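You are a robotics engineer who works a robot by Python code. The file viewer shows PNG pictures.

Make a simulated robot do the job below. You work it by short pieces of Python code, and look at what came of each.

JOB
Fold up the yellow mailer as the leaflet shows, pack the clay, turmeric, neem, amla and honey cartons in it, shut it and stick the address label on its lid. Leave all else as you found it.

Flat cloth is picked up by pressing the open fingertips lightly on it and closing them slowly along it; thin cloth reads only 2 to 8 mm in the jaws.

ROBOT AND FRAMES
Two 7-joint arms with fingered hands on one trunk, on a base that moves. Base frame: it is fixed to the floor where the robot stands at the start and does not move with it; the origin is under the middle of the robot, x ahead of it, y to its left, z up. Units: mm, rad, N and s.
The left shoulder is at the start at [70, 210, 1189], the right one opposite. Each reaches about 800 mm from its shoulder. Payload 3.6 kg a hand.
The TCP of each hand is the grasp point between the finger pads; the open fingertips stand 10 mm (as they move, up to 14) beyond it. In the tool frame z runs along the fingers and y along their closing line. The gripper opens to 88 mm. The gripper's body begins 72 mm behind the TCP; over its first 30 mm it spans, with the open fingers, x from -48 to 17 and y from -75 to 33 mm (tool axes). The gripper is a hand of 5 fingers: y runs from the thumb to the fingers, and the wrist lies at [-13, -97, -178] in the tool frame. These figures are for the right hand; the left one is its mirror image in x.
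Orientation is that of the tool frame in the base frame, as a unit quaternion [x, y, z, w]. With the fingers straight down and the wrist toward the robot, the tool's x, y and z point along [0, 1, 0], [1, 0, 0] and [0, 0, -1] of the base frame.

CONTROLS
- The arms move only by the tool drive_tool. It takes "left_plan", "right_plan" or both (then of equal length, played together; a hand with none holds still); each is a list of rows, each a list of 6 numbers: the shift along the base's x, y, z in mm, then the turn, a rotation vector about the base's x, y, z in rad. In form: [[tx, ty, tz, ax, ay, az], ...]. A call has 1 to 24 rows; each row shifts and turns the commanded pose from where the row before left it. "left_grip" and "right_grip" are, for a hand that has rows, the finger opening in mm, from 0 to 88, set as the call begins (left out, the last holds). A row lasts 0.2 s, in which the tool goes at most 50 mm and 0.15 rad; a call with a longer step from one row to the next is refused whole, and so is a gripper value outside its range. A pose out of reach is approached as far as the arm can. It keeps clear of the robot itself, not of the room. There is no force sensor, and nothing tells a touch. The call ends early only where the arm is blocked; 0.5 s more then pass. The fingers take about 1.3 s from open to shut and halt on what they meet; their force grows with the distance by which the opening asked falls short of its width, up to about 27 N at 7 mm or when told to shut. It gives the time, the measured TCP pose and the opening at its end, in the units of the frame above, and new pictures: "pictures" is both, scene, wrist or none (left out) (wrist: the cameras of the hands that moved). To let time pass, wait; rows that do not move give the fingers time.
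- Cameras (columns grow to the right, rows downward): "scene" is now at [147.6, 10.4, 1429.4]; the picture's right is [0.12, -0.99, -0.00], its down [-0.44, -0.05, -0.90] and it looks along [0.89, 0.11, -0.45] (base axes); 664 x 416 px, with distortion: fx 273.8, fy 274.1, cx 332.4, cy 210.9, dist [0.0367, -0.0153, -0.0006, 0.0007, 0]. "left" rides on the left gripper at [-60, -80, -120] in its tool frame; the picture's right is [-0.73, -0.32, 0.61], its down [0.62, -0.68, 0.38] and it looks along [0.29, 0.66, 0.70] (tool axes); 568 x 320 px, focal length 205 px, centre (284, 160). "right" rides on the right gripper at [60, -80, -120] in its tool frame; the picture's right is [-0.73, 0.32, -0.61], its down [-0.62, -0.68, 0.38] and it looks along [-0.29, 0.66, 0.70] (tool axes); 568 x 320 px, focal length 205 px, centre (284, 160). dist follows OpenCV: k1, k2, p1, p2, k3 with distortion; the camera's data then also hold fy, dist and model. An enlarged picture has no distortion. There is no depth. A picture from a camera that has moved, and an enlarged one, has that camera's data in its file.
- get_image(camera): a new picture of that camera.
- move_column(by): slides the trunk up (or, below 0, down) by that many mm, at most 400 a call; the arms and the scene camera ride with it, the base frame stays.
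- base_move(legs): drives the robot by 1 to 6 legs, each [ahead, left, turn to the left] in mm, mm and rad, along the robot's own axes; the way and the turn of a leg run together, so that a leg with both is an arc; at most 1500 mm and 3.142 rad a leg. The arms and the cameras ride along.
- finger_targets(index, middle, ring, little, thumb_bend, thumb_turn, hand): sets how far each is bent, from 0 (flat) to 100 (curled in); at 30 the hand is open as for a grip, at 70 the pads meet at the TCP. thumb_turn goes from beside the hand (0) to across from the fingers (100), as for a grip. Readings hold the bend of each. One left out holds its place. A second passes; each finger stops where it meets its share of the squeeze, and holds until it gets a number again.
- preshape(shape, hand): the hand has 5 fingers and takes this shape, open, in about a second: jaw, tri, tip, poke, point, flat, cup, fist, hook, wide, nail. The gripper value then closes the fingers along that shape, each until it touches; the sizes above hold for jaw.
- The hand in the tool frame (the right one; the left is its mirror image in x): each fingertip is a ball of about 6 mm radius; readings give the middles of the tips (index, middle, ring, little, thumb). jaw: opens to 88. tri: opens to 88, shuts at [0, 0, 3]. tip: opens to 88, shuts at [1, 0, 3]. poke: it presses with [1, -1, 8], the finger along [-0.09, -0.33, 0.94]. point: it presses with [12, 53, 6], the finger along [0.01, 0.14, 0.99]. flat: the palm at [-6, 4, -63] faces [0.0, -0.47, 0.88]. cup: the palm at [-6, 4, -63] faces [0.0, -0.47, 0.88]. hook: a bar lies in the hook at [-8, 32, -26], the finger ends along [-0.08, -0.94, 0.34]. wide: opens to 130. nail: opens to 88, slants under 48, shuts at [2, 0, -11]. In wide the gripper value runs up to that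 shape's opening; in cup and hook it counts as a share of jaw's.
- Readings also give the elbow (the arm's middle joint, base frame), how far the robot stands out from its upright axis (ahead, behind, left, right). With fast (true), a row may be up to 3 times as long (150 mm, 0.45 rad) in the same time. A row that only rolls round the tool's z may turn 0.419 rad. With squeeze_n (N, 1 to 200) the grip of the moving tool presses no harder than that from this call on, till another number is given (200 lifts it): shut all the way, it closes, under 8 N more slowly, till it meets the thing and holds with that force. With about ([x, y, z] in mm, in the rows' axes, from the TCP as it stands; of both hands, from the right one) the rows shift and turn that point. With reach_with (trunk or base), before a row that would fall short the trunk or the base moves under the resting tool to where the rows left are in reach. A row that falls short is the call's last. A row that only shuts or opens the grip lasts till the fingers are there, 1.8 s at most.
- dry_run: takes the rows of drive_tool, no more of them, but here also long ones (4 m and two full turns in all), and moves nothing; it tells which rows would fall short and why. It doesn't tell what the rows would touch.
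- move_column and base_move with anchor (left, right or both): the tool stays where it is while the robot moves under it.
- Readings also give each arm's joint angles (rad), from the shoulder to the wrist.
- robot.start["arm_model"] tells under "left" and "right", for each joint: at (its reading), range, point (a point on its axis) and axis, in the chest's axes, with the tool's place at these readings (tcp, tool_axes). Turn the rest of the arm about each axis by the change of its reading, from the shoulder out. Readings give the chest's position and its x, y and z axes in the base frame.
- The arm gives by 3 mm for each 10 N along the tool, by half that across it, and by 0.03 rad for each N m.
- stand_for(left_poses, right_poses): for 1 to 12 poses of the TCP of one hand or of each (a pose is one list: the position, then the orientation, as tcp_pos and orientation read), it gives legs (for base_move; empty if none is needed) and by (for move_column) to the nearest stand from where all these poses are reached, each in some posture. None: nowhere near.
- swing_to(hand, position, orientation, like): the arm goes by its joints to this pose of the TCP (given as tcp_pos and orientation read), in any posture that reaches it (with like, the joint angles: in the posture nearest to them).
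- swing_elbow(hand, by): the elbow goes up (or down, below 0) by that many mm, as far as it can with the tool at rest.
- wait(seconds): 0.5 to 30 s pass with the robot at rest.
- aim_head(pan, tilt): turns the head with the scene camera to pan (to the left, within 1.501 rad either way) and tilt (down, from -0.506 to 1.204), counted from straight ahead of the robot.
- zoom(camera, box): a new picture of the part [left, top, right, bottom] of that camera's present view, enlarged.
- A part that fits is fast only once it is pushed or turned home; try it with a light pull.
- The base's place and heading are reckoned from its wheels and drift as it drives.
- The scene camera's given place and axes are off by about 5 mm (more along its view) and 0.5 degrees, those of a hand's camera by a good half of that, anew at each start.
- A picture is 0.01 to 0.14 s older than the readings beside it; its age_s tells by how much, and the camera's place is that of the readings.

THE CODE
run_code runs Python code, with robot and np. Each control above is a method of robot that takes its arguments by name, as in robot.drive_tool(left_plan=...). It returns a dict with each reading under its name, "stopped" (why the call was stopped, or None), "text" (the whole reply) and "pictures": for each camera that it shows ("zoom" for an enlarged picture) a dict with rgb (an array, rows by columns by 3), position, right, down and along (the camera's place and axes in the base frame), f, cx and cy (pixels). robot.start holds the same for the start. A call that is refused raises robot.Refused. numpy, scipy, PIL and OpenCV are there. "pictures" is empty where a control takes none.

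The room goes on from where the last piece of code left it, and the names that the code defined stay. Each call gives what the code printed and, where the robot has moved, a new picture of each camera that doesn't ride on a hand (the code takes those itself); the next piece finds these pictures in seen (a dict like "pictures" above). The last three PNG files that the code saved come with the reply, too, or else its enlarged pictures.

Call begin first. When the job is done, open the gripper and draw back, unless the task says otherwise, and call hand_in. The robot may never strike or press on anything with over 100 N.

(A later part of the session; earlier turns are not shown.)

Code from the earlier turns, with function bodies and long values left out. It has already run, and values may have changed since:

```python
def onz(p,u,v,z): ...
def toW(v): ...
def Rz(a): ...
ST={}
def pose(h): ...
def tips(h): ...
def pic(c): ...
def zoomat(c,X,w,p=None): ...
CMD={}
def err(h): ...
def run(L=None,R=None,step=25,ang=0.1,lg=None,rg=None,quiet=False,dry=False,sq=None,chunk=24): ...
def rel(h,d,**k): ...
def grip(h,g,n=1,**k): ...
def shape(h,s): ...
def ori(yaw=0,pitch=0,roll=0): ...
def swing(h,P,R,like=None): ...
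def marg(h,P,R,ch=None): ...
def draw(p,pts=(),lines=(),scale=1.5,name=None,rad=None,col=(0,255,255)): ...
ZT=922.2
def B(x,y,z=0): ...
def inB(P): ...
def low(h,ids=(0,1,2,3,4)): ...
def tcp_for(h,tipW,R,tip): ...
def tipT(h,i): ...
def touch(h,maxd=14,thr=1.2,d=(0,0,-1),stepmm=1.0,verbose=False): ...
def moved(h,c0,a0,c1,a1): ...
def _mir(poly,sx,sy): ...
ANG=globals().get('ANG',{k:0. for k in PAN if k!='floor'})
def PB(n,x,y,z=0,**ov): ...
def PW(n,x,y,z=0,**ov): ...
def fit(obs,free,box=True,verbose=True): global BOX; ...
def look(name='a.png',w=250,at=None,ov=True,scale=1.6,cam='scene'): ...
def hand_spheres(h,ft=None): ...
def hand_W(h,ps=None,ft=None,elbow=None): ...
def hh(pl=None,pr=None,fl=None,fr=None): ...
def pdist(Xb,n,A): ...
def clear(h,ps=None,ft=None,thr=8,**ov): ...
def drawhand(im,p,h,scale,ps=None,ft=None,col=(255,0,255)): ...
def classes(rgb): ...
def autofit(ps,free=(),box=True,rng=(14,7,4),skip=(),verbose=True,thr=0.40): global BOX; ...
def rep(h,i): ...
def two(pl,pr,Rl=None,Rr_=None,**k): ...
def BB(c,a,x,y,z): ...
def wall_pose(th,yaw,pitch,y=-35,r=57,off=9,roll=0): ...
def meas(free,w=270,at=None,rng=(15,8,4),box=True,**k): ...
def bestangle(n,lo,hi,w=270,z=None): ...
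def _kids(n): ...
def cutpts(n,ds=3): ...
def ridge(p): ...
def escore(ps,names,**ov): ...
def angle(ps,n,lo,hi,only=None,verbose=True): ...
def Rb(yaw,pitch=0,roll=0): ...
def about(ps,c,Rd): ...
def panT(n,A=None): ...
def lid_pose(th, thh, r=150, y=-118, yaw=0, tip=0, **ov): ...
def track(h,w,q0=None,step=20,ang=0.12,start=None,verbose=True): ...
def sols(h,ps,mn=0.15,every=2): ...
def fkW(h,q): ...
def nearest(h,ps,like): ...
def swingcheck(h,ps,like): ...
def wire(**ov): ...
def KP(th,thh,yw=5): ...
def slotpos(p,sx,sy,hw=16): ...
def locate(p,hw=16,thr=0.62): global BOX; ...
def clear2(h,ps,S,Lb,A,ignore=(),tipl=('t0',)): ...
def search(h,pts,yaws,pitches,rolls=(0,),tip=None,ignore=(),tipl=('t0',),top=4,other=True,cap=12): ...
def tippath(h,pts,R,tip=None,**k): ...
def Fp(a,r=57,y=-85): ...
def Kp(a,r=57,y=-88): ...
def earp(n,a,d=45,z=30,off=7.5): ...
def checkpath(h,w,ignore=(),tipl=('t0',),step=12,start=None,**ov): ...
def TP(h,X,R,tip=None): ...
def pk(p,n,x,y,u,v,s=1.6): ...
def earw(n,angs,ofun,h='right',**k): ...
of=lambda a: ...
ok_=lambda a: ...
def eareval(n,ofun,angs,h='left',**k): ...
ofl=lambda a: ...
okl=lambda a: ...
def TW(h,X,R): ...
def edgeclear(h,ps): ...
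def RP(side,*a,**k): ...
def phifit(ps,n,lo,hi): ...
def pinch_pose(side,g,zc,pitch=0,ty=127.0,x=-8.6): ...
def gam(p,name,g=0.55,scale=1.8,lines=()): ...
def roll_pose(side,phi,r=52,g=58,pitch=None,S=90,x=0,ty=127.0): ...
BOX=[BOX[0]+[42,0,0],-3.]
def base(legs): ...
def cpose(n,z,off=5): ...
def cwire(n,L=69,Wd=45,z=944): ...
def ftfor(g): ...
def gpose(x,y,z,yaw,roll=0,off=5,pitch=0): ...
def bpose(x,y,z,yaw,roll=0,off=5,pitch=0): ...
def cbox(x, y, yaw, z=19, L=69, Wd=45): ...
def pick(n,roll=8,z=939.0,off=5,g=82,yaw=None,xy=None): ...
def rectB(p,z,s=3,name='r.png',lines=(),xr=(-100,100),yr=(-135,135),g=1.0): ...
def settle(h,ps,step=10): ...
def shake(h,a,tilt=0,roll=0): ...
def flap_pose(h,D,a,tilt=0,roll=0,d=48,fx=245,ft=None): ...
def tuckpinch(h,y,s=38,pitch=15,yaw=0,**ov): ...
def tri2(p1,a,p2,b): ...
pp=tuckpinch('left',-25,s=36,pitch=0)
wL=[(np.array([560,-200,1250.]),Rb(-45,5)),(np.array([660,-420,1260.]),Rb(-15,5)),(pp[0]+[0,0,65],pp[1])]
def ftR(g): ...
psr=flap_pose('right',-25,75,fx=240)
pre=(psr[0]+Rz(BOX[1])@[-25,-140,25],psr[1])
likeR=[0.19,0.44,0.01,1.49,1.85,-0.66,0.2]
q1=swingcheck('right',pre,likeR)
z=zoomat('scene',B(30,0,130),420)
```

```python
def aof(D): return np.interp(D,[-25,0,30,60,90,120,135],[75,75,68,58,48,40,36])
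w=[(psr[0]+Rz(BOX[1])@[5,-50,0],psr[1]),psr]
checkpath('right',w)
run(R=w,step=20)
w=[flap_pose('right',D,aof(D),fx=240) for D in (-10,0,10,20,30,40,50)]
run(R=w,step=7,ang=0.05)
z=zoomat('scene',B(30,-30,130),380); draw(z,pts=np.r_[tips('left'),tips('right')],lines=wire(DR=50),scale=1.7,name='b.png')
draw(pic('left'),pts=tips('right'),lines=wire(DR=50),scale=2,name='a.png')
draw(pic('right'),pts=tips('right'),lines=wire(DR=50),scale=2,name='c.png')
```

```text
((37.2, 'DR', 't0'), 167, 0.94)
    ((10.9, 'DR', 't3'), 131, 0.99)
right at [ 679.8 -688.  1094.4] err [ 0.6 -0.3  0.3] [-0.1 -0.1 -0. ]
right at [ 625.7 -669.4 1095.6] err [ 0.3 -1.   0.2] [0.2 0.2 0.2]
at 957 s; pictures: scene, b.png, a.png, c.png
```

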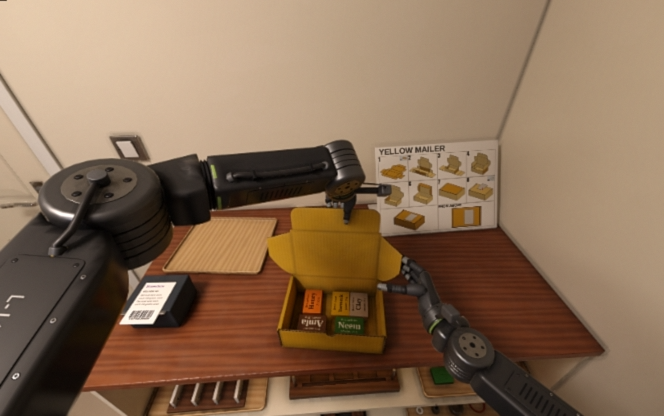

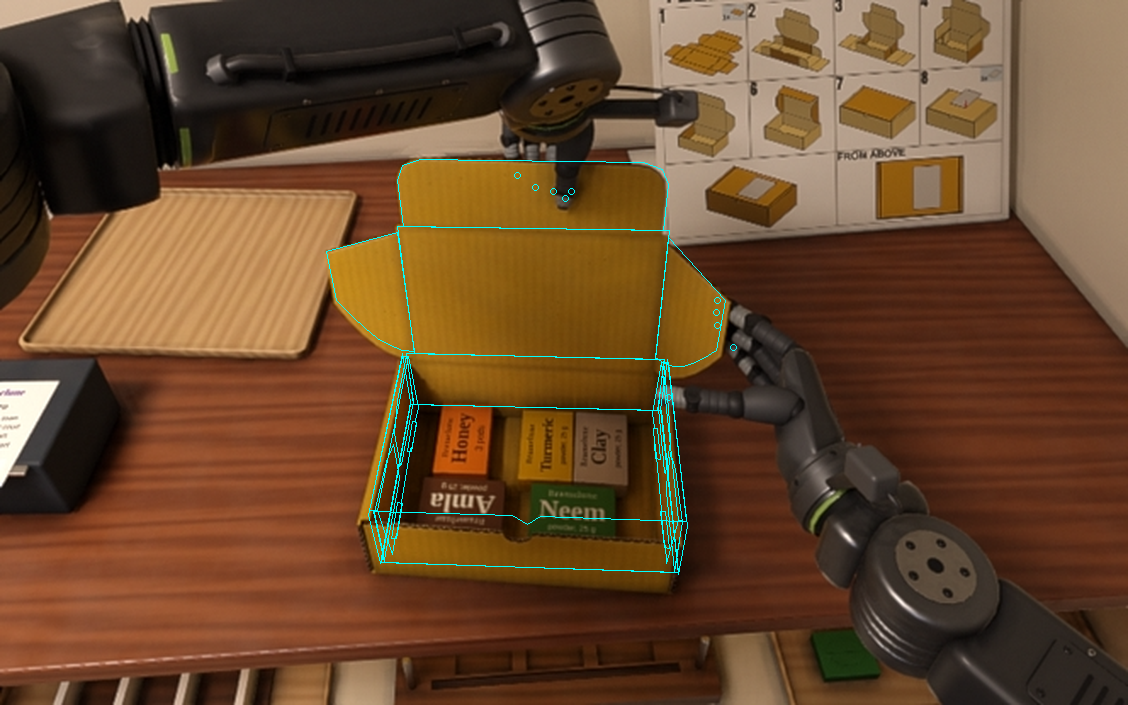

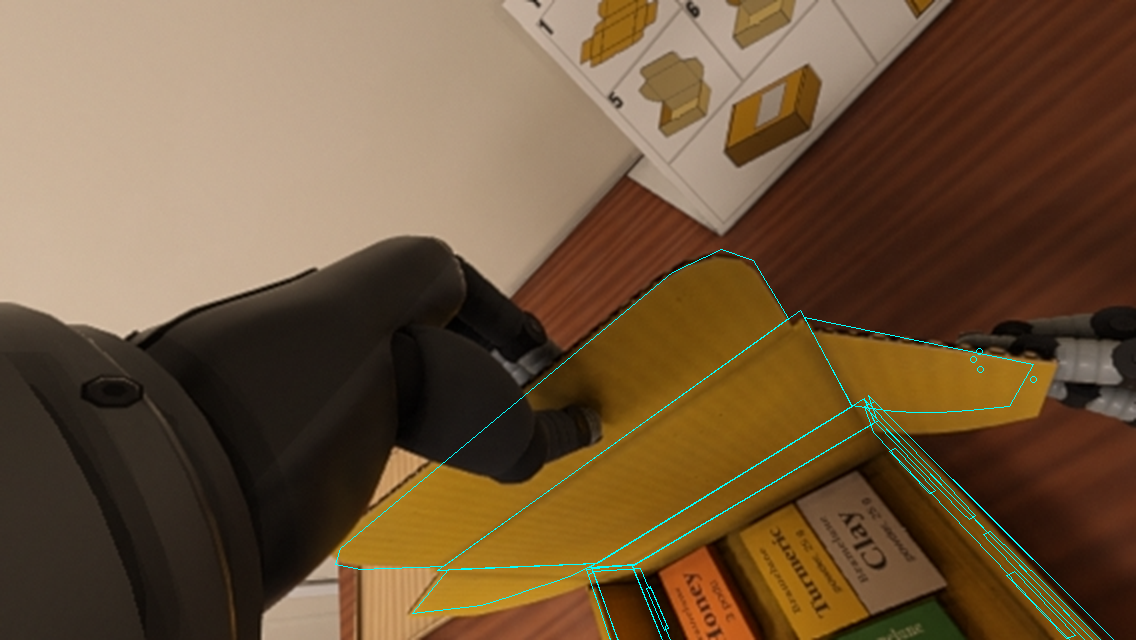

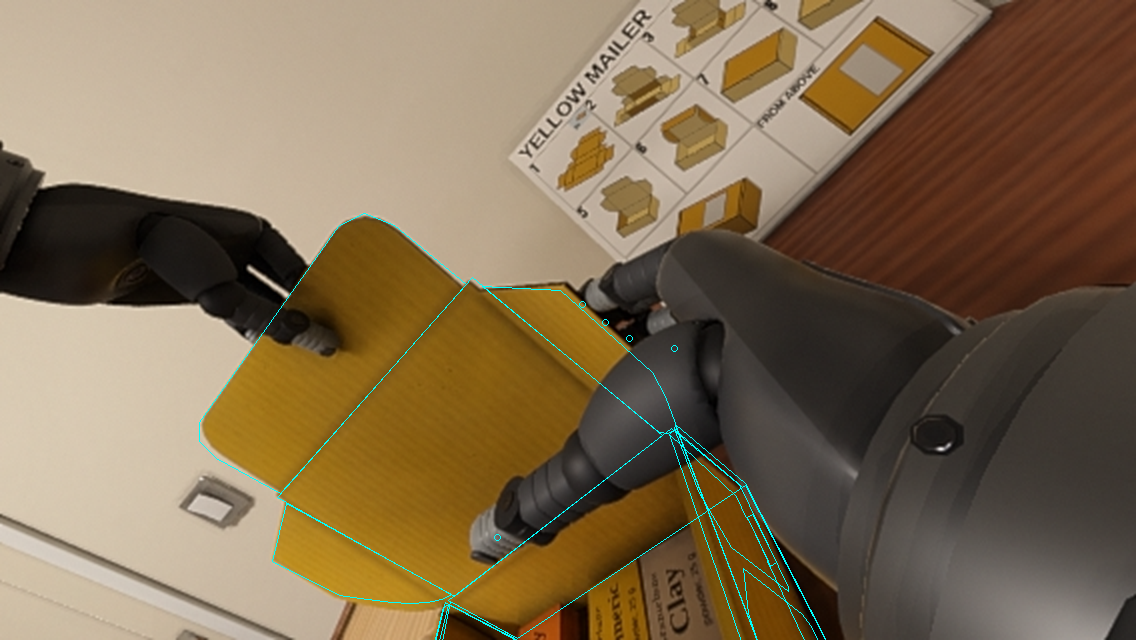

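```python
BOX[0]=BOX[0]+Rz(BOX[1])@[-16,6,0]; ANG.update(lid=-7,T=5,DR=40)
z=zoomat('scene',B(30,-10,130),380)
autofit(z,['lid','T','DR'],rng=(25,12,6,4),skip=('FL','FR','KR','KL'))
draw(z,pts=np.r_[tips('left'),tips('right')],lines=wire(),scale=1.7,name='b.png')
draw(pic('left'),pts=tips('right'),lines=wire(),scale=2,name='a.png')
z3=zoomat('scene',B(70,-115,80),70); gam(z3,'c.png',0.7,1.5)
print([tipT('right',i).round(0) for i in range(5)],[tipT('left',i).round(0) for i in range(5)],clear('right',thr=10))
```

```text
BOX [ 620.  -540.4  922.2] -6.4 {'lid': -3.0, 'T': 0.1, 'DR': 42.0} n 260 med 0.42
[array([ 5., 49.,  2.]), array([-9., 51.,  2.]), array([-23.,  50.,  -0.]), array([-36.,  47., -17.]), array([ -0., -51.,   1.])] [array([-4.,  1.,  3.]), array([9., 2., 4.]), array([23.,  2.,  1.]), array([ 37.,   2., -10.]), array([ 0., -9.,  2.])] {'DR': (5.0, 't0')}
at 957 s; pictures: b.png, a.png, c.png
```

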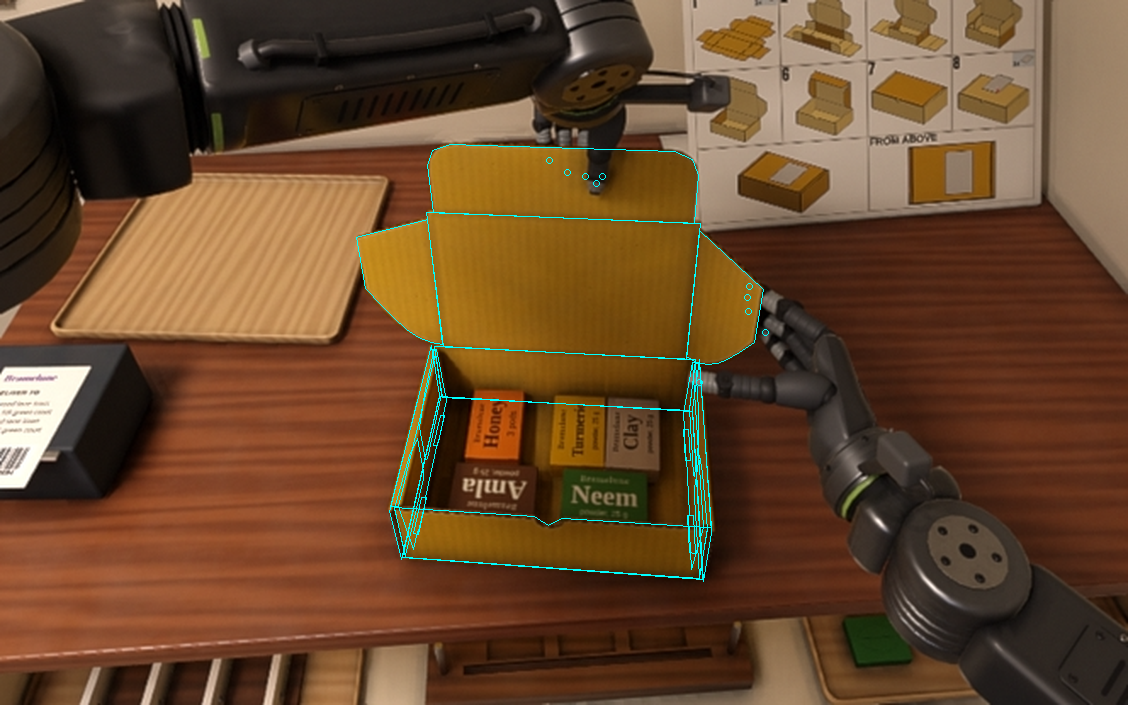

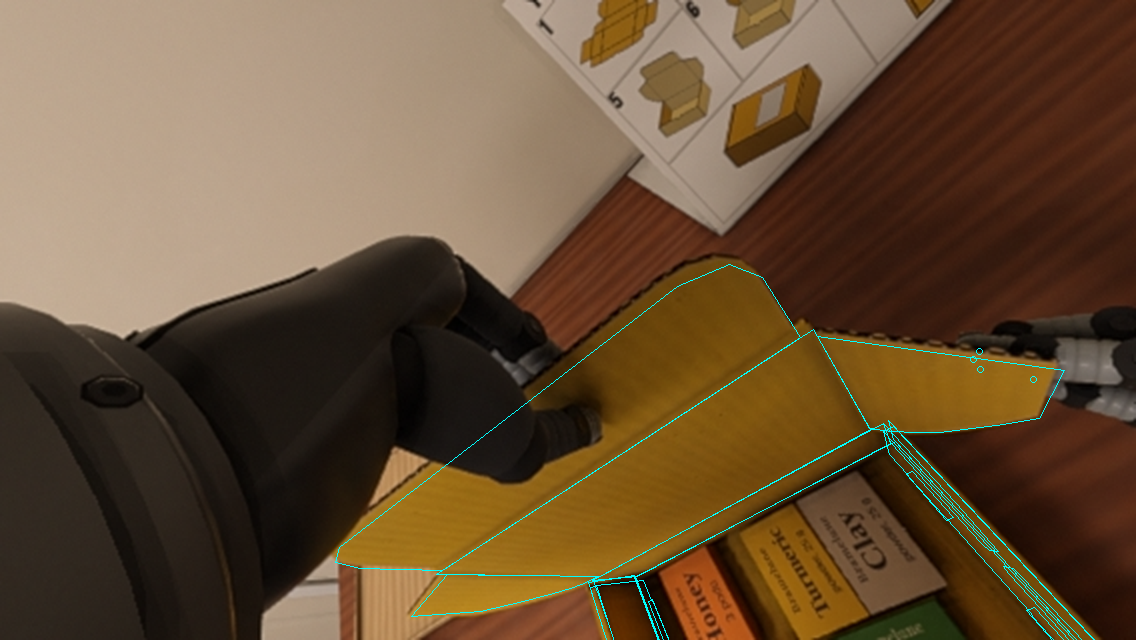

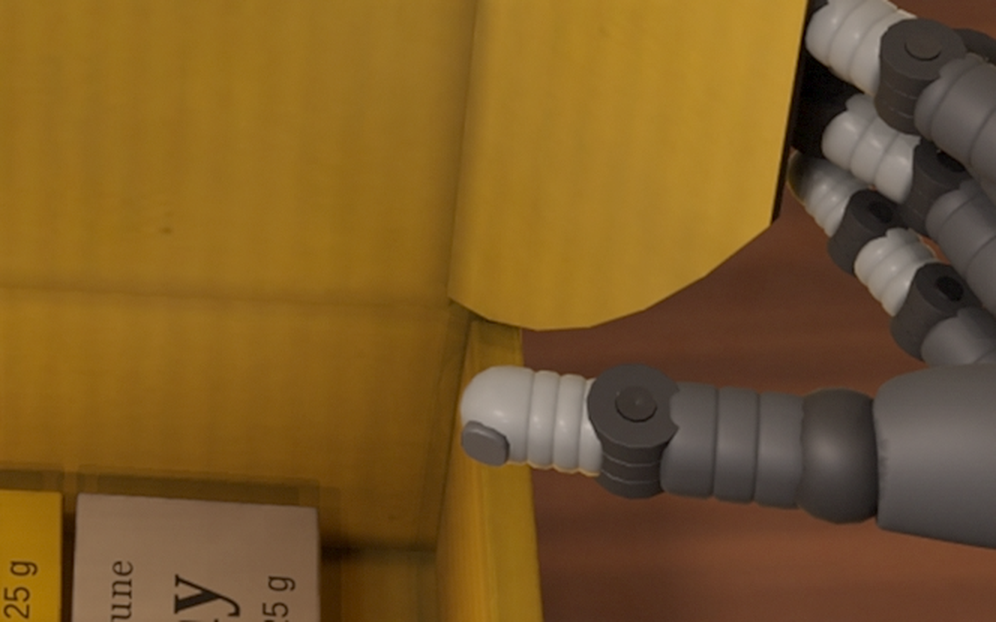

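```python
def refit(keys,c=(30,-10,130),w=380,name='b.png',rng=(25,12,6,4)):
    z=zoomat('scene',B(*c),w)
    autofit(z,keys,rng=rng,skip=('FL','FR','KR','KL'))
    if name: draw(z,pts=np.r_[tips('left'),tips('right')],lines=wire(),scale=1.7,name=name)
    return z
def Dfrom(h):
    """flap angle implied by the fingertips"""
    n='DL' if h=='left' else 'DR'; s=1 if h=='left' else -1; out=[]
    for X in tips(h)[:3]:
        best=None
        for D in np.arange(-30,160,0.5):
            a=PW(n,240,s*130,0,**{n:D}); nn=PW(n,240,s*130,-1,**{n:D})-a; e=PW(n,240,s*131,0,**{n:D})-a
            if (X-a)@e<0: continue
            v=abs((X-a)@nn-7.5)
            if best is None or v<best[0]: best=(v,D,(X-a)@e+22.5)
        out.append((best[1],round(best[2])))
    return out
grip('left',0,sq=20)
rel('left',[0,0,-2.5],quiet=True); print(err('left'))
run(R=[flap_pose('right',D,aof(D),fx=248,d=50) for D in (50,60,70)],step=6,ang=0.05)
ANG['DR']=68; refit(['lid','T']); print(Dfrom('right'),err('left'))
draw(pic('left'),pts=tips('right'),lines=wire(),scale=2,name='a.png')
```

```text
left at [ 714.6 -577.8 1179.7] err [ 0.3 -0.5  1.1] [ 0.1  0.2 -0.5]
(array([ 0.159, -0.21 ,  2.378]), array([ 0.191,  0.127, -0.52 ]))
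right at [ 607.2 -645.9 1106. ] err [ 0.4 -1.1  0.3] [0.1 0.4 0. ]
BOX [ 619.5 -540.5  922.2] -5.99 {'lid': -3.5, 'T': 1.6} n 252 med 0.41
[(np.float64(70.0), 53), (np.float64(70.5), 51), (np.float64(66.5), 54)] (array([ 0.19 , -0.115,  2.478]), array([ 0.286,  0.19 , -0.681]))
at 960 s; pictures: scene, b.png, a.png
```

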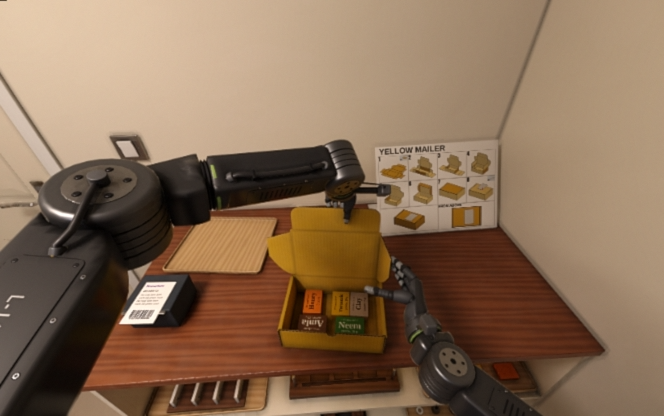

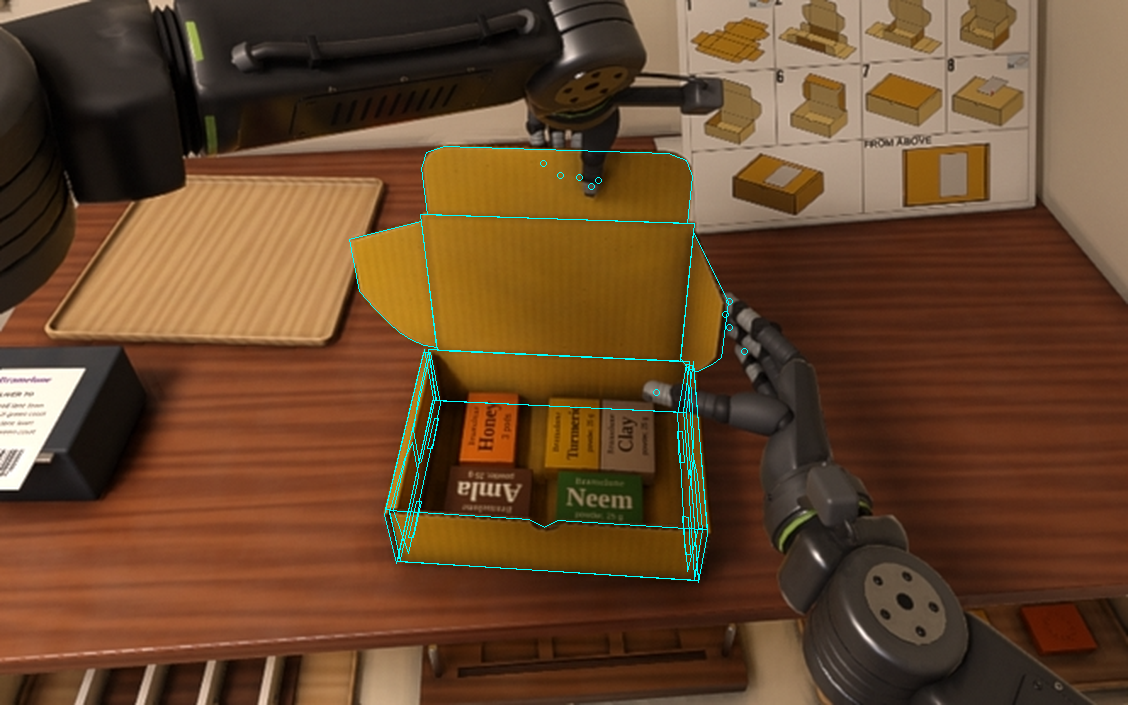

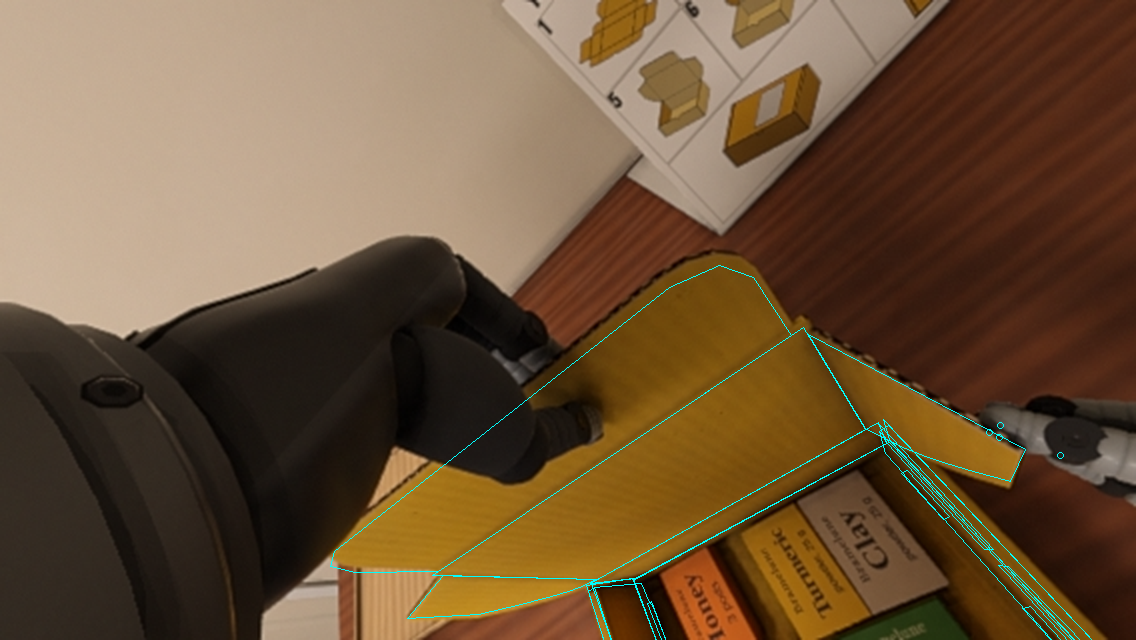

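```python
run(R=[flap_pose('right',D,aof(D),fx=246,d=48) for D in (80,90,100,110,118)],step=6,ang=0.05)
ANG['DR']=118; refit(['lid','T','DR'],name='c.png'); print(Dfrom('right'),err('left'))
run(R=[flap_pose('right',D,aof(D),fx=246,d=48) for D in (105,90,75,60,50)],step=10,ang=0.08)
ANG['DR']=80; z=refit(['lid','T'],name=None)
pl=pic('left'); pr=pic('right')
print(angle([pl,pr,z],'DR',55,115))
draw(z,lines=wire(),scale=1.7,name='b.png')
draw(pl,pts=tips('right'),lines=wire(),scale=2,name='a.png')
```

```text
right at [ 619.3 -595.2 1105.8] err [0.1 1.1 1.7] [ 0.1  0.  -0.3]
BOX [ 619.4 -540.6  922.2] -5.81 {'lid': -3.6, 'T': 2.0, 'DR': 130.6} n 199 med 0.21
[(np.float64(122.5), 58), (np.float64(118.5), 49), (np.float64(115.5), 50)] (array([0.411, 0.233, 2.378]), array([ 0.191,  0.127, -0.681]))
right at [ 615.7 -664.2 1103.4] err [-0.4 -0.6  0.4] [ 0.3  0.4 -0.1]
BOX [ 609.5 -560.6  922.2] 4.94 {'lid': -6.1, 'T': 3.3} n 266 med 0.56
DR 79.0 score 0.39 med 0.16
79.0
at 966 s; pictures: scene, c.png, b.png, a.png
```

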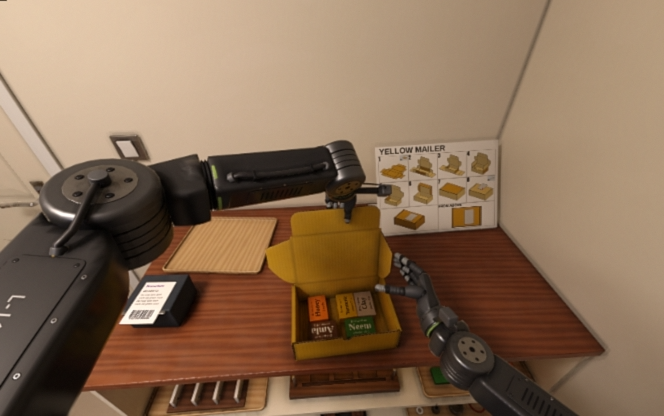

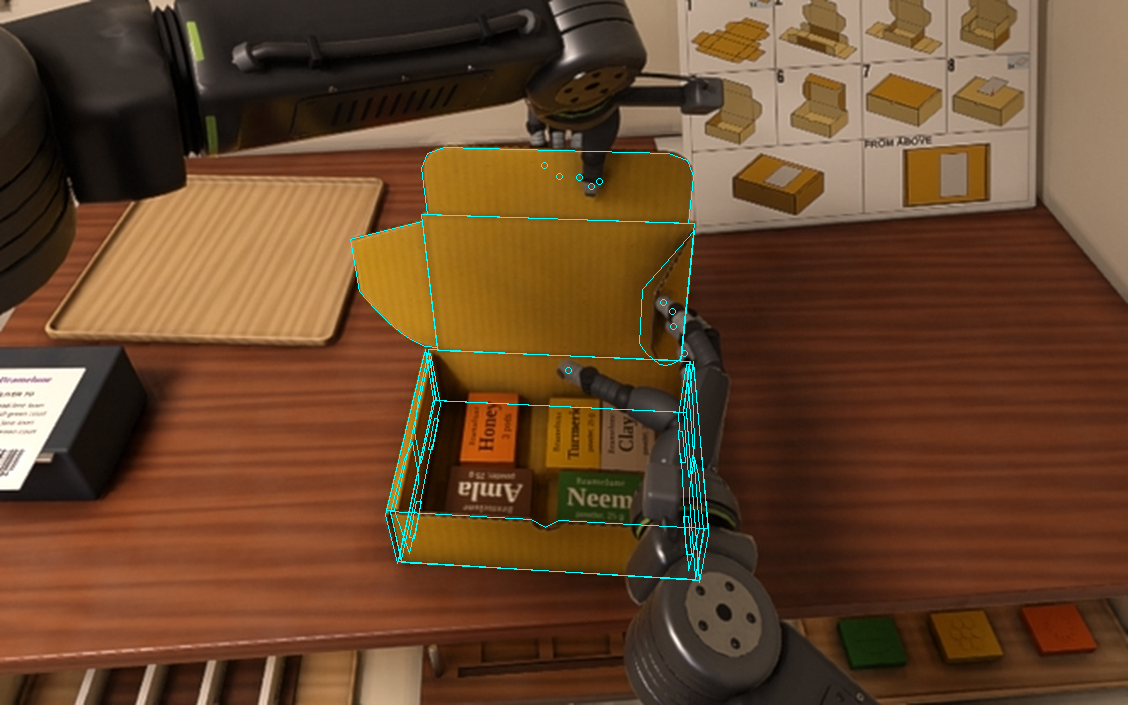

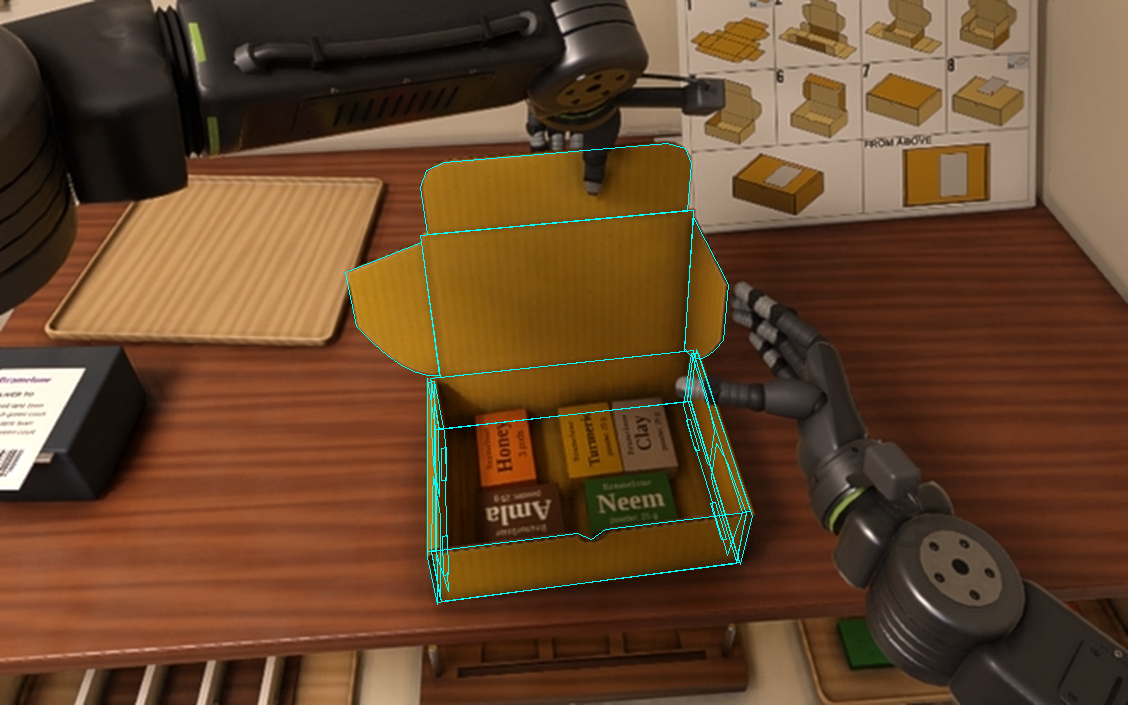

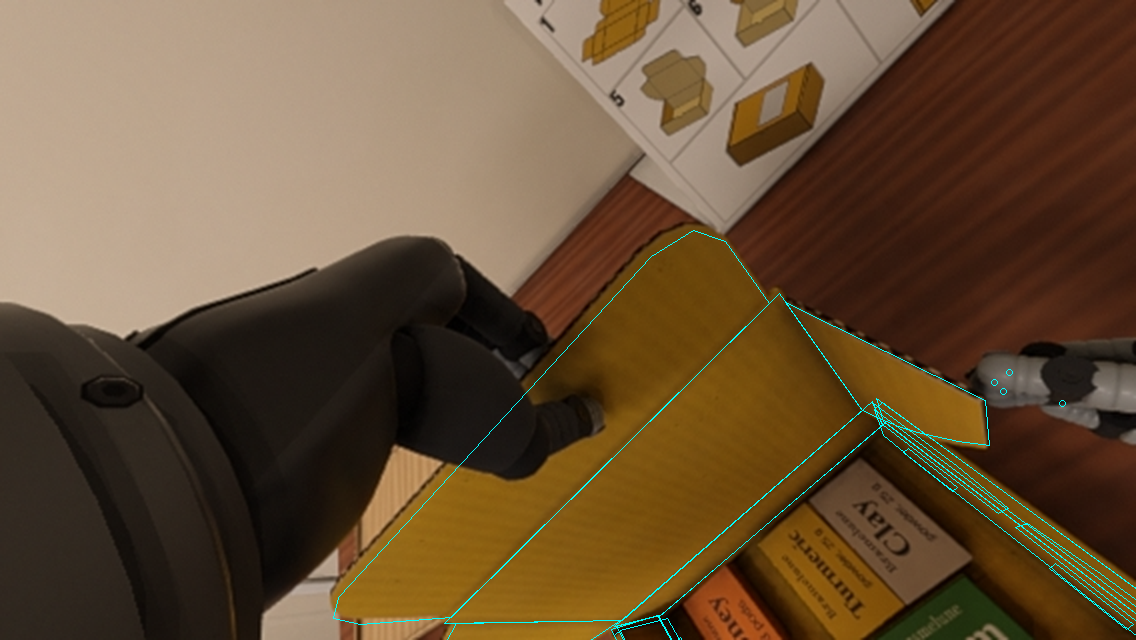

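```python
print([tipT('left',i).round(1) for i in range(5)],ST['left_bend'],err('left'))
print(toW(ST['right_elbow']).round(),ST['right_joint angles'])
print(clear('right',thr=60))
for uv in [(100,654),(600,623),(1000,599)]:
    print(onz(z,uv[0]/1.7,uv[1]/1.7,920.7).round())
print([B(-76.5,y,0).round() for y in(118.5,-118.5)])
draw(pr,pts=tips('left'),lines=wire(),scale=2,name='a.png')
z3=zoomat('scene',pose('left')[0],70); gam(z3,'c.png',0.7,1.5)
```

```text
[array([-4.2,  2.6,  4. ]), array([10.4,  2.1,  2.2]), array([23.8, -1.1,  0.4]), array([ 35.5,   0.4, -10.8]), array([-2.1, -7.4,  1.5])] [69.0, 71.0, 72.0, 72.0, 67.0, 100.0] (array([ 0.539, -0.969,  2.278]), array([ 0.318, -0.064, -0.269]))
[ 198. -930. 1111.] [0.161, 0.705, -0.668, 1.944, 2.267, 0.393, -0.052]
{'lid': (52.3, 't1'), 'DR': (9.2, 't1')}
[ 496. -204.  921.]
[ 503. -572.  921.]
[ 508. -876.  921.]
[array([ 523., -449.,  922.]), array([ 544., -685.,  922.])]
at 966 s; pictures: a.png, c.png
```

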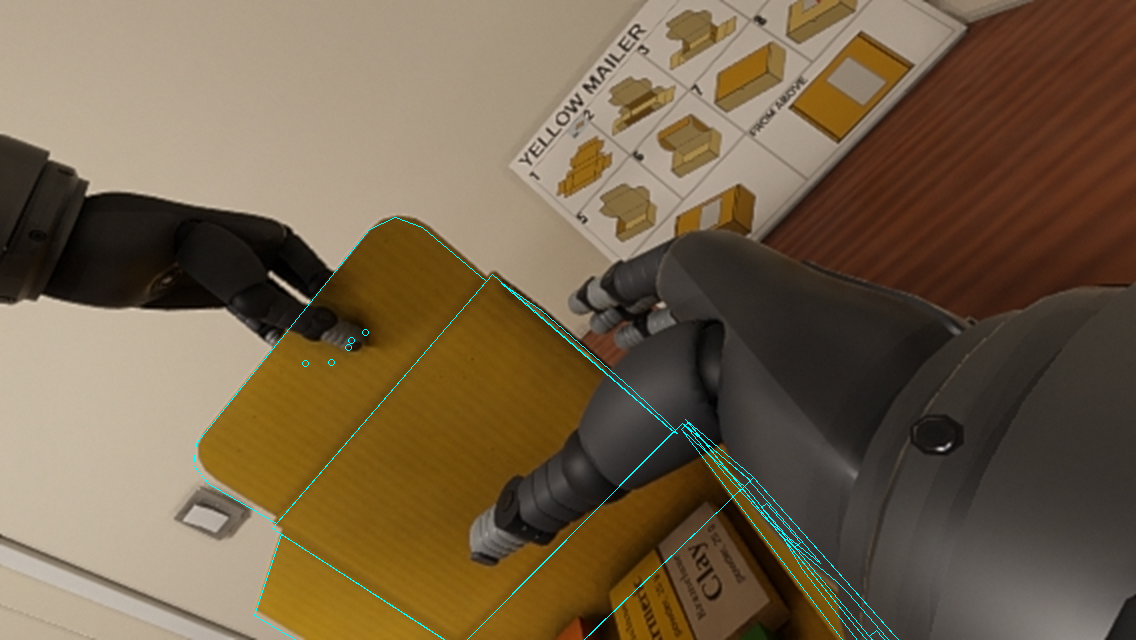

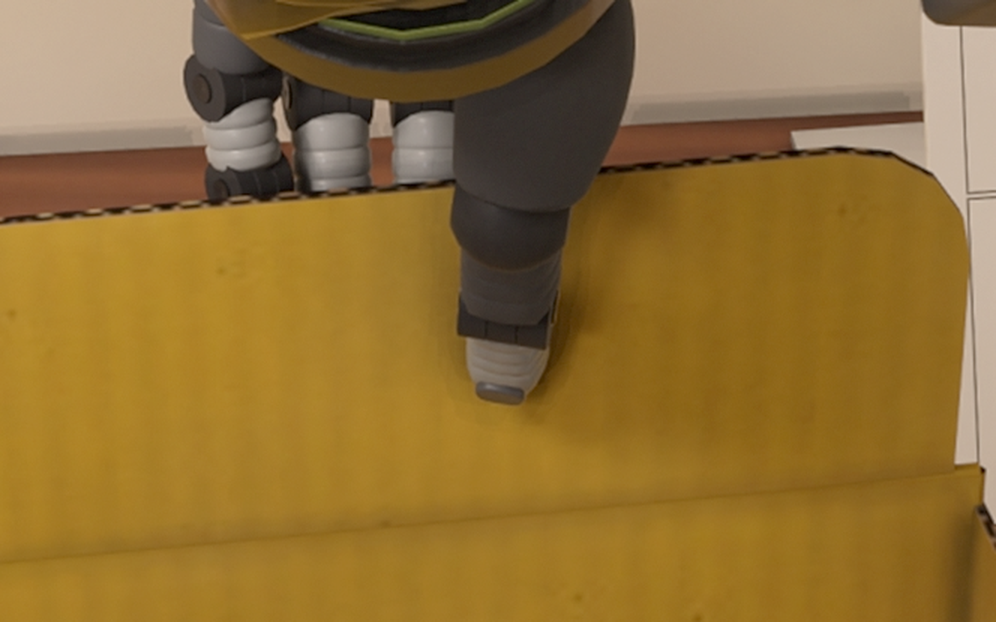

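```python
grip('left',50,sq=200)
rel('left',[0,0,70],step=18)
run(R=[(CMD['right'][0]+[-25,-70,25],shake('right',55))],step=20)
ANG['lid']=-1; ANG['T']=0; refit(['lid','T'])
for a,t in[(0,45),(0,35),(10,45),(0,60)]:
    R=shake('right',a,t); print('shake',a,t,[round(marg('right',B(x,0,45),R),2) for x in(-100,-45)])
for yw,p_ in[(0,20),(0,35),(20,20),(40,20),(90,0)]:
    print('down',yw,p_,[round(marg('right',B(x,0,45),Rb(yw,p_)),2) for x in(-115,-60)])
print('pinch',[round(marg('right',*tuckpinch('right',25,pitch=p_)),2) for p_ in (0,10)])
```

```text
left at [ 714.7 -578.5 1177.2] err [ 0.3 -1.2  1.1] [ 0.1  0.1 -0.1]
left at [ 715.2 -577.7 1246.2] err [ 0.9 -0.3  0.1] [ 0.1  0.2 -0.1]
right at [ 590.9 -732.9 1127.4] err [-0.2  0.8 -0.6] [-0.   0.3 -0. ]
BOX [ 609.7 -560.4  922.2] 5.05 {'lid': -3.5, 'T': 3.9} n 281 med 0.59
shake 0 45 [np.float64(0.06), np.float64(0.03)]
shake 0 35 [np.float64(0.13), np.float64(0.1)]
shake 10 45 [np.float64(0.13), np.float64(0.13)]
shake 0 60 [np.float64(0.04), np.float64(0.05)]
down 0 20 [np.float64(0.43), np.float64(0.43)]
down 0 35 [np.float64(0.5), np.float64(0.61)]
down 20 20 [np.float64(0.4), np.float64(0.55)]
down 40 20 [np.float64(0.46), np.float64(0.63)]
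down 90 0 [np.float64(0.71), np.float64(0.7)]
pinch [np.float64(0.48), np.float64(0.46)]
at 970 s; pictures: scene, b.png
```

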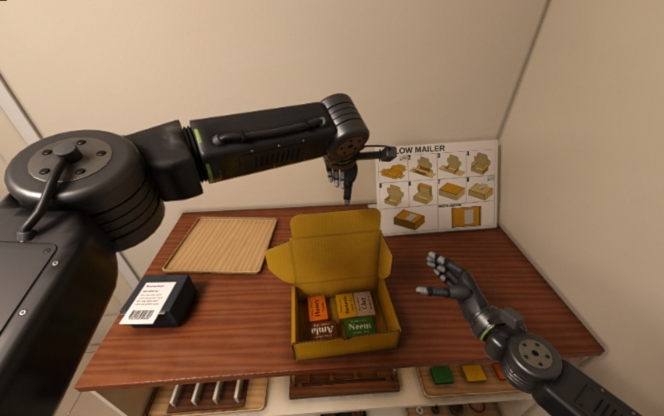

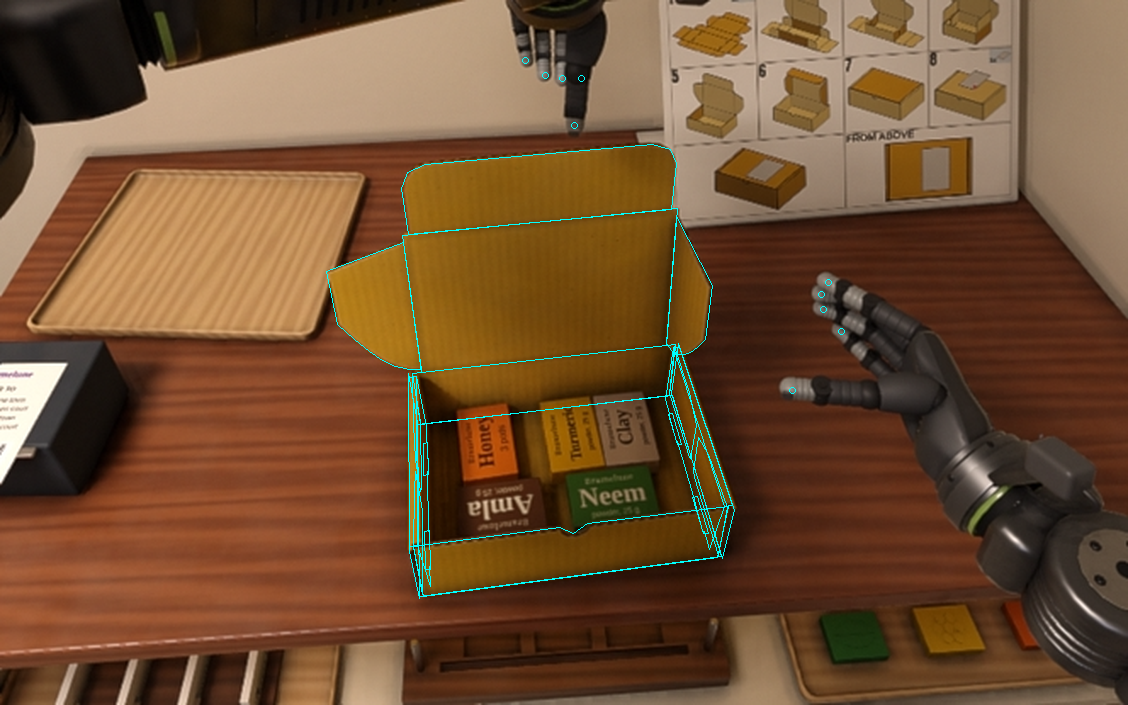

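```python
wl=[(np.array([690,-420,1260.]),ori(-25,5)),(np.array([640,-260,1230.]),ori(-55,10))]
checkpath('left',wl); run(L=wl,step=30,lg=88); print(ST['left_joint angles'])
R=ori(0,25); t=np.array([-9,36,3.])
def pushpose(xw,yw): return (np.array([xw,yw,ZT+48])-R@t,R)
print(B(-77,0,0).round(1))
w=[(np.array([540,-730,1100.]),ori(40,35,0)),(np.array([490,-600,1040.]),ori(10,25)),pushpose(505,-560)]
track('right',w+[pushpose(570,-560)]); checkpath('right',w)
```

```text
((36.9, 'T', 't4'), 216, 0.43)
    ((59.8, 'T', 't0'), 336, 0.53)
left at [ 641.2 -262.4 1230.6] err [ 1.2 -2.4  0.6] [-0.  -0.1 -0. ]
[1.628, 1.203, -1.515, 1.618, 2.044, -0.974, -0.63]
[ 533.  -567.2  922.2]
   [ 540. -730. 1100.] marg 0.34 jump 0.66 [ 0.07  1.17 -0.44  2.18  1.06 -0.27 -0.02]
   [ 490. -600. 1040.] marg 0.13 jump 0.22 [-0.21  0.17 -0.54  2.35 -0.34 -1.06  0.38]
   [ 471. -551.  958.] marg 0.22 jump 0.11 [-0.3   0.04 -0.7   2.03 -0.87 -0.91  0.8 ]
   [ 536. -551.  958.] marg 0.39 jump 0.04 [-0.12 -0.01 -0.62  1.89 -0.74 -0.9   0.73]
    ((64.8, 'DR', 't1'), 408, 0.34)
    ((59.2, 'F', 't1'), 337, 0.13)
    ((8.5, 'F', 't0'), 338, 0.19)
at 974 s; pictures: scene
```

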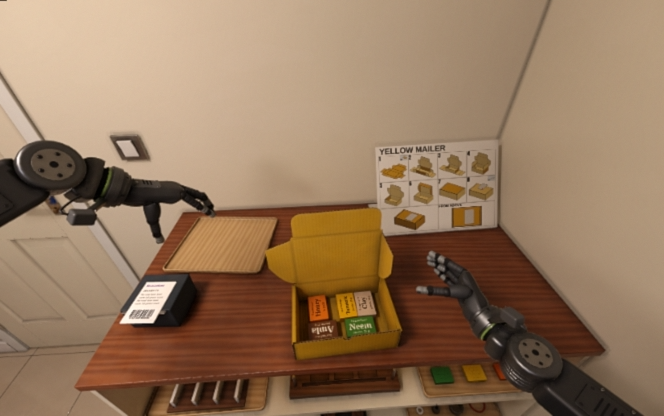

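```python
w=[(np.array([550,-730,1100.]),ori(40,35,0)),(np.array([505,-620,1045.]),ori(12,25)),pushpose(505,-556)]
run(R=w,step=25,rg=60); print(ST['right_joint angles'],clear('right',thr=25))
run(R=[pushpose(560,-556)],step=7)
run(R=[pushpose(535,-556)],step=15)
BOX[0]=np.array([642,-560,ZT]); BOX[1]=1.0; refit(['lid','T'])
```

```text
right at [ 471.  -548.7  958.6] err [-0.1 -1.7  0.9] [-0.1  0.1 -0. ]
[-0.192, 0.157, -0.824, 2.04, -0.85, -1.049, 0.932] {'F': (19.0, 'f1')}
right at [ 524.2 -547.5  959.4] err [-1.9 -0.5  1.7] [-0.2  0.2  0.1]
right at [ 499.7 -548.5  959.1] err [-1.4 -1.5  1.4] [-0.2  0.3  0.2]
BOX [ 647.8 -560.5  922.2] 1.99 {'lid': -2.2, 'T': 1.4} n 265 med 0.53
at 987 s; pictures: scene, b.png
```

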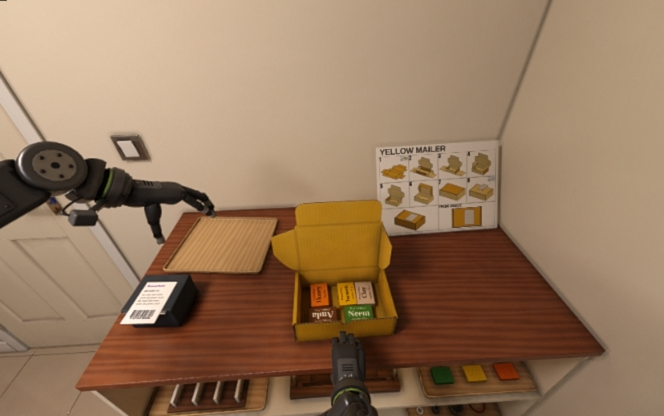

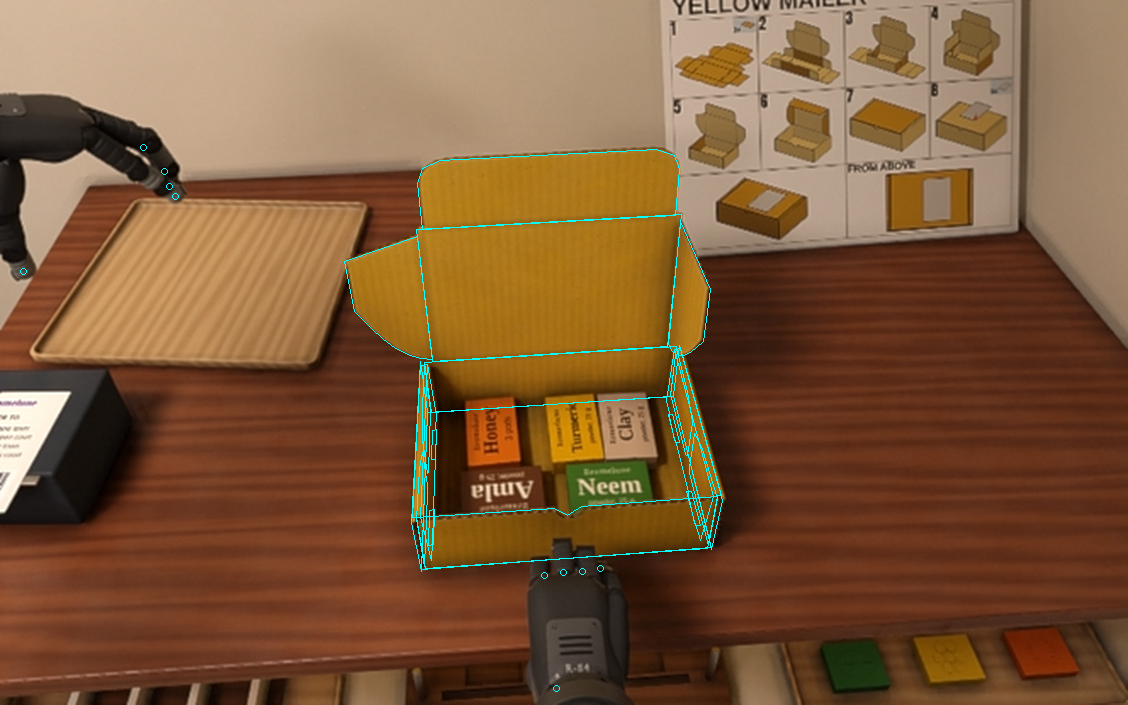

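```python
run(R=[(np.array([510,-590,1060.]),ori(5,25))],step=25)
shape('right','tri'); grip('right',46); print([tipT('right',i).round(0) for i in range(5)],ST['right_bend'])
pp=tuckpinch('right',25,s=36,pitch=0)
wR=[(np.array([590,-640,1180.]),ori(15,20)),(np.array([650,-620,1255.]),Rb(10,10)),(pp[0]+[0,0,66],pp[1])]
track('right',wR+[pp]); checkpath('right',wR)
psl=flap_pose('left',-25,-75,fx=246); preL=(psl[0]+Rz(BOX[1])@[-25,140,30],psl[1])
sols('left',preL,0.45,every=3)
```

```text
right at [ 506.8 -589.9 1061.1] err [-3.2  0.1  1.1] [-0.1  0.2  0.4]
right at [ 508.  -590.6 1059.8] err [-2.  -0.6 -0.2] [-0.1  0.2  0.4]
[array([ 7., 30.,  3.]), array([-7., 29.,  2.]), array([-21.,  -6., -47.]), array([-31.,  -7., -52.]), array([ -0., -29.,   4.])] [48.0, 49.0, 95.0, 96.0, 49.0, 100.0]
   [ 590. -640. 1180.] marg 0.00 jump 0.83 [ 0.93  0.78 -0.98  2.26  0.47 -1.33  0.95]
   [ 650. -620. 1255.] marg 0.00 jump 0.14 [ 1.46  0.63 -1.23  1.88  0.9  -1.38  0.96]
   [ 736. -532. 1244.] marg 0.05 jump 0.14 [ 1.74  0.15 -1.61  1.12  1.21 -1.24  0.99]
   [ 736. -532. 1178.] marg 0.19 jump 0.03 [ 1.63  0.16 -1.65  1.16  1.1  -1.17  1.06]
    ((85.2, 'F', 't0'), 306, 0.13)
    ((71.4, 'T', 't1'), 289, 0.29)
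    ((32.7, 'T', 't0'), 174, 0.44)
   [ 0.49  1.05 -0.82  1.51  0.31  0.39  2.34] 0.66 [ 261.  -69. 1207.]
   [ 0.82  1.14 -1.32  1.51  0.83  0.49  1.97] 0.93 [ 282.  -59. 1249.]
   [ 1.24  1.13 -1.89  1.51  1.17  0.64  1.79] 0.67 [ 308.  -60. 1289.]
   [ 0.24  0.29  0.31  1.51  1.58 -0.95  0.31] 0.47 [ 255. -229. 1072.]
   [ 0.2   0.46  0.13  1.51  1.79 -0.76  0.28] 0.65 [ 243. -185. 1086.]
   [ 0.19  0.63 -0.06  1.51  2.06 -0.59  0.18] 0.81 [ 238. -144. 1110.]
   [ 0.82  1.14 -1.32  1.51 -2.31 -0.49 -1.17] 0.55 [ 282.  -59. 1249.]
   [ 1.24  1.13 -1.89  1.51 -1.97 -0.64 -1.35] 0.67 [ 308.  -60. 1289.]
at 993 s; pictures: scene
```

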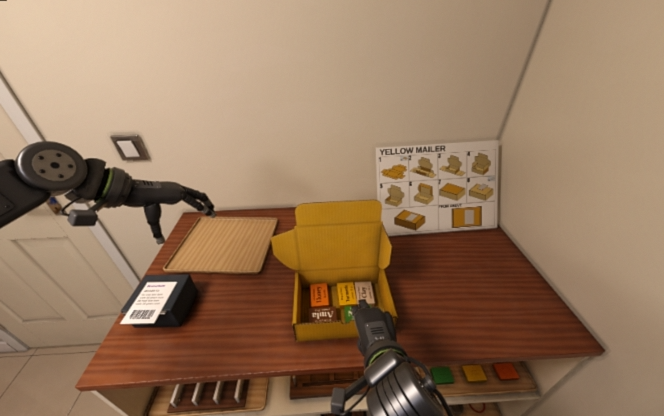

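```python
print(ST['right_joint angles'])
tgt=(np.array([620,-660,1260.]),Rb(25,15))
sols('right',tgt,0.2,every=2)
qR=swingcheck('right',tgt,[1.6,0.7,-1.6,1.7,1.3,-1.0,0.7])
qL=swingcheck('left',preL,[0.19,0.63,-0.06,1.51,2.06,-0.59,0.18])
```

```text
[0.0, 0.26, -0.709, 2.33, -0.433, -1.272, 0.627]
   [-0.89  2.32  0.94  2.04 -1.98  0.6  -2.12] 0.25 [ 324. -956. 1478.]
   [ 2.33  0.78 -2.31  2.04 -1.99  0.53 -2.06] 0.25 [ 321. -947. 1496.]
   [ 2.16  0.86 -2.09  2.04 -1.98  0.67 -2.17] 0.47 [ 327. -964. 1459.]
   [ 1.94  0.92 -1.83  2.04 -2.    0.8  -2.27] 0.47 [ 334. -974. 1419.]
   [ 1.7   0.93 -1.54  2.04 -2.03  0.94 -2.35] 0.47 [ 341. -977. 1378.]
   [ 1.47  0.91 -1.25  2.04 -2.07  1.08 -2.44] 0.34 [ 347. -973. 1337.]
   [ 1.26  0.84 -1.    2.04 -2.12  1.21 -2.52] 0.21 [ 353. -962. 1297.]
   [ 2.33  0.78 -2.31  2.04  1.15 -0.53  1.08] 0.25 [ 321. -947. 1496.]
   [ 2.16  0.86 -2.09  2.04  1.16 -0.67  0.97] 0.47 [ 327. -964. 1459.]
   [ 1.94  0.92 -1.83  2.04  1.14 -0.8   0.87] 0.47 [ 334. -974. 1419.]
   [ 1.7   0.93 -1.54  2.04  1.11 -0.94  0.79] 0.47 [ 341. -977. 1378.]
   [ 1.47  0.91 -1.25  2.04  1.07 -1.08  0.71] 0.34 [ 347. -973. 1337.]
   [ 1.26  0.84 -1.    2.04  1.02 -1.21  0.62] 0.21 [ 353. -962. 1297.]
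[ 1.7   0.93 -1.54  2.04  1.11 -0.94  0.79] marg 0.47 bbox [  119. -1022.  1003.] [ 665. -495. 1452.] other 217 {}
[ 0.19  0.62 -0.05  1.51  2.04 -0.6   0.19] marg 0.81 bbox [ 193. -416. 1063.] [ 743.   -5. 1435.] other 230 {}
at 993 s; pictures: none, as the robot has not moved
```

```python
swing('left',*preL,like=qL); swing('right',*tgt,like=qR); print(ST['left_joint angles'],ST['right_joint angles'])
run(R=[(pp[0]+[0,0,66],pp[1])],step=25); run(R=[pp],step=14); print(clear('right',thr=25))
draw(pic('right'),pts=tips('right'),lines=wire(),scale=2,name='a.png')
draw(pic('left'),pts=tips('right'),lines=wire(),scale=2,name='c.png')
```

```text
left swung None (array([-0.629,  1.334, -0.902]), array([ 0.115, -0.001, -0.002]))
right swung None (array([0.808, 0.435, 0.3  ]), array([-0.197,  0.095,  0.05 ]))
[0.274, 0.913, -0.436, 1.522, 2.782, -0.386, -0.291] [1.682, 0.934, -1.504, 2.051, 1.108, -0.965, 0.784]
right at [ 736.3 -531.9 1245.5] err [0.5 0.6 1.1] [-0.3 -0.  -0. ]
right at [ 736.5 -532.5 1180.4] err [ 0.7 -0.   2. ] [-0.2 -0.1 -0. ]
{'T': (-1.7, 'f2')}
at 1006 s; pictures: scene, a.png, c.png
```

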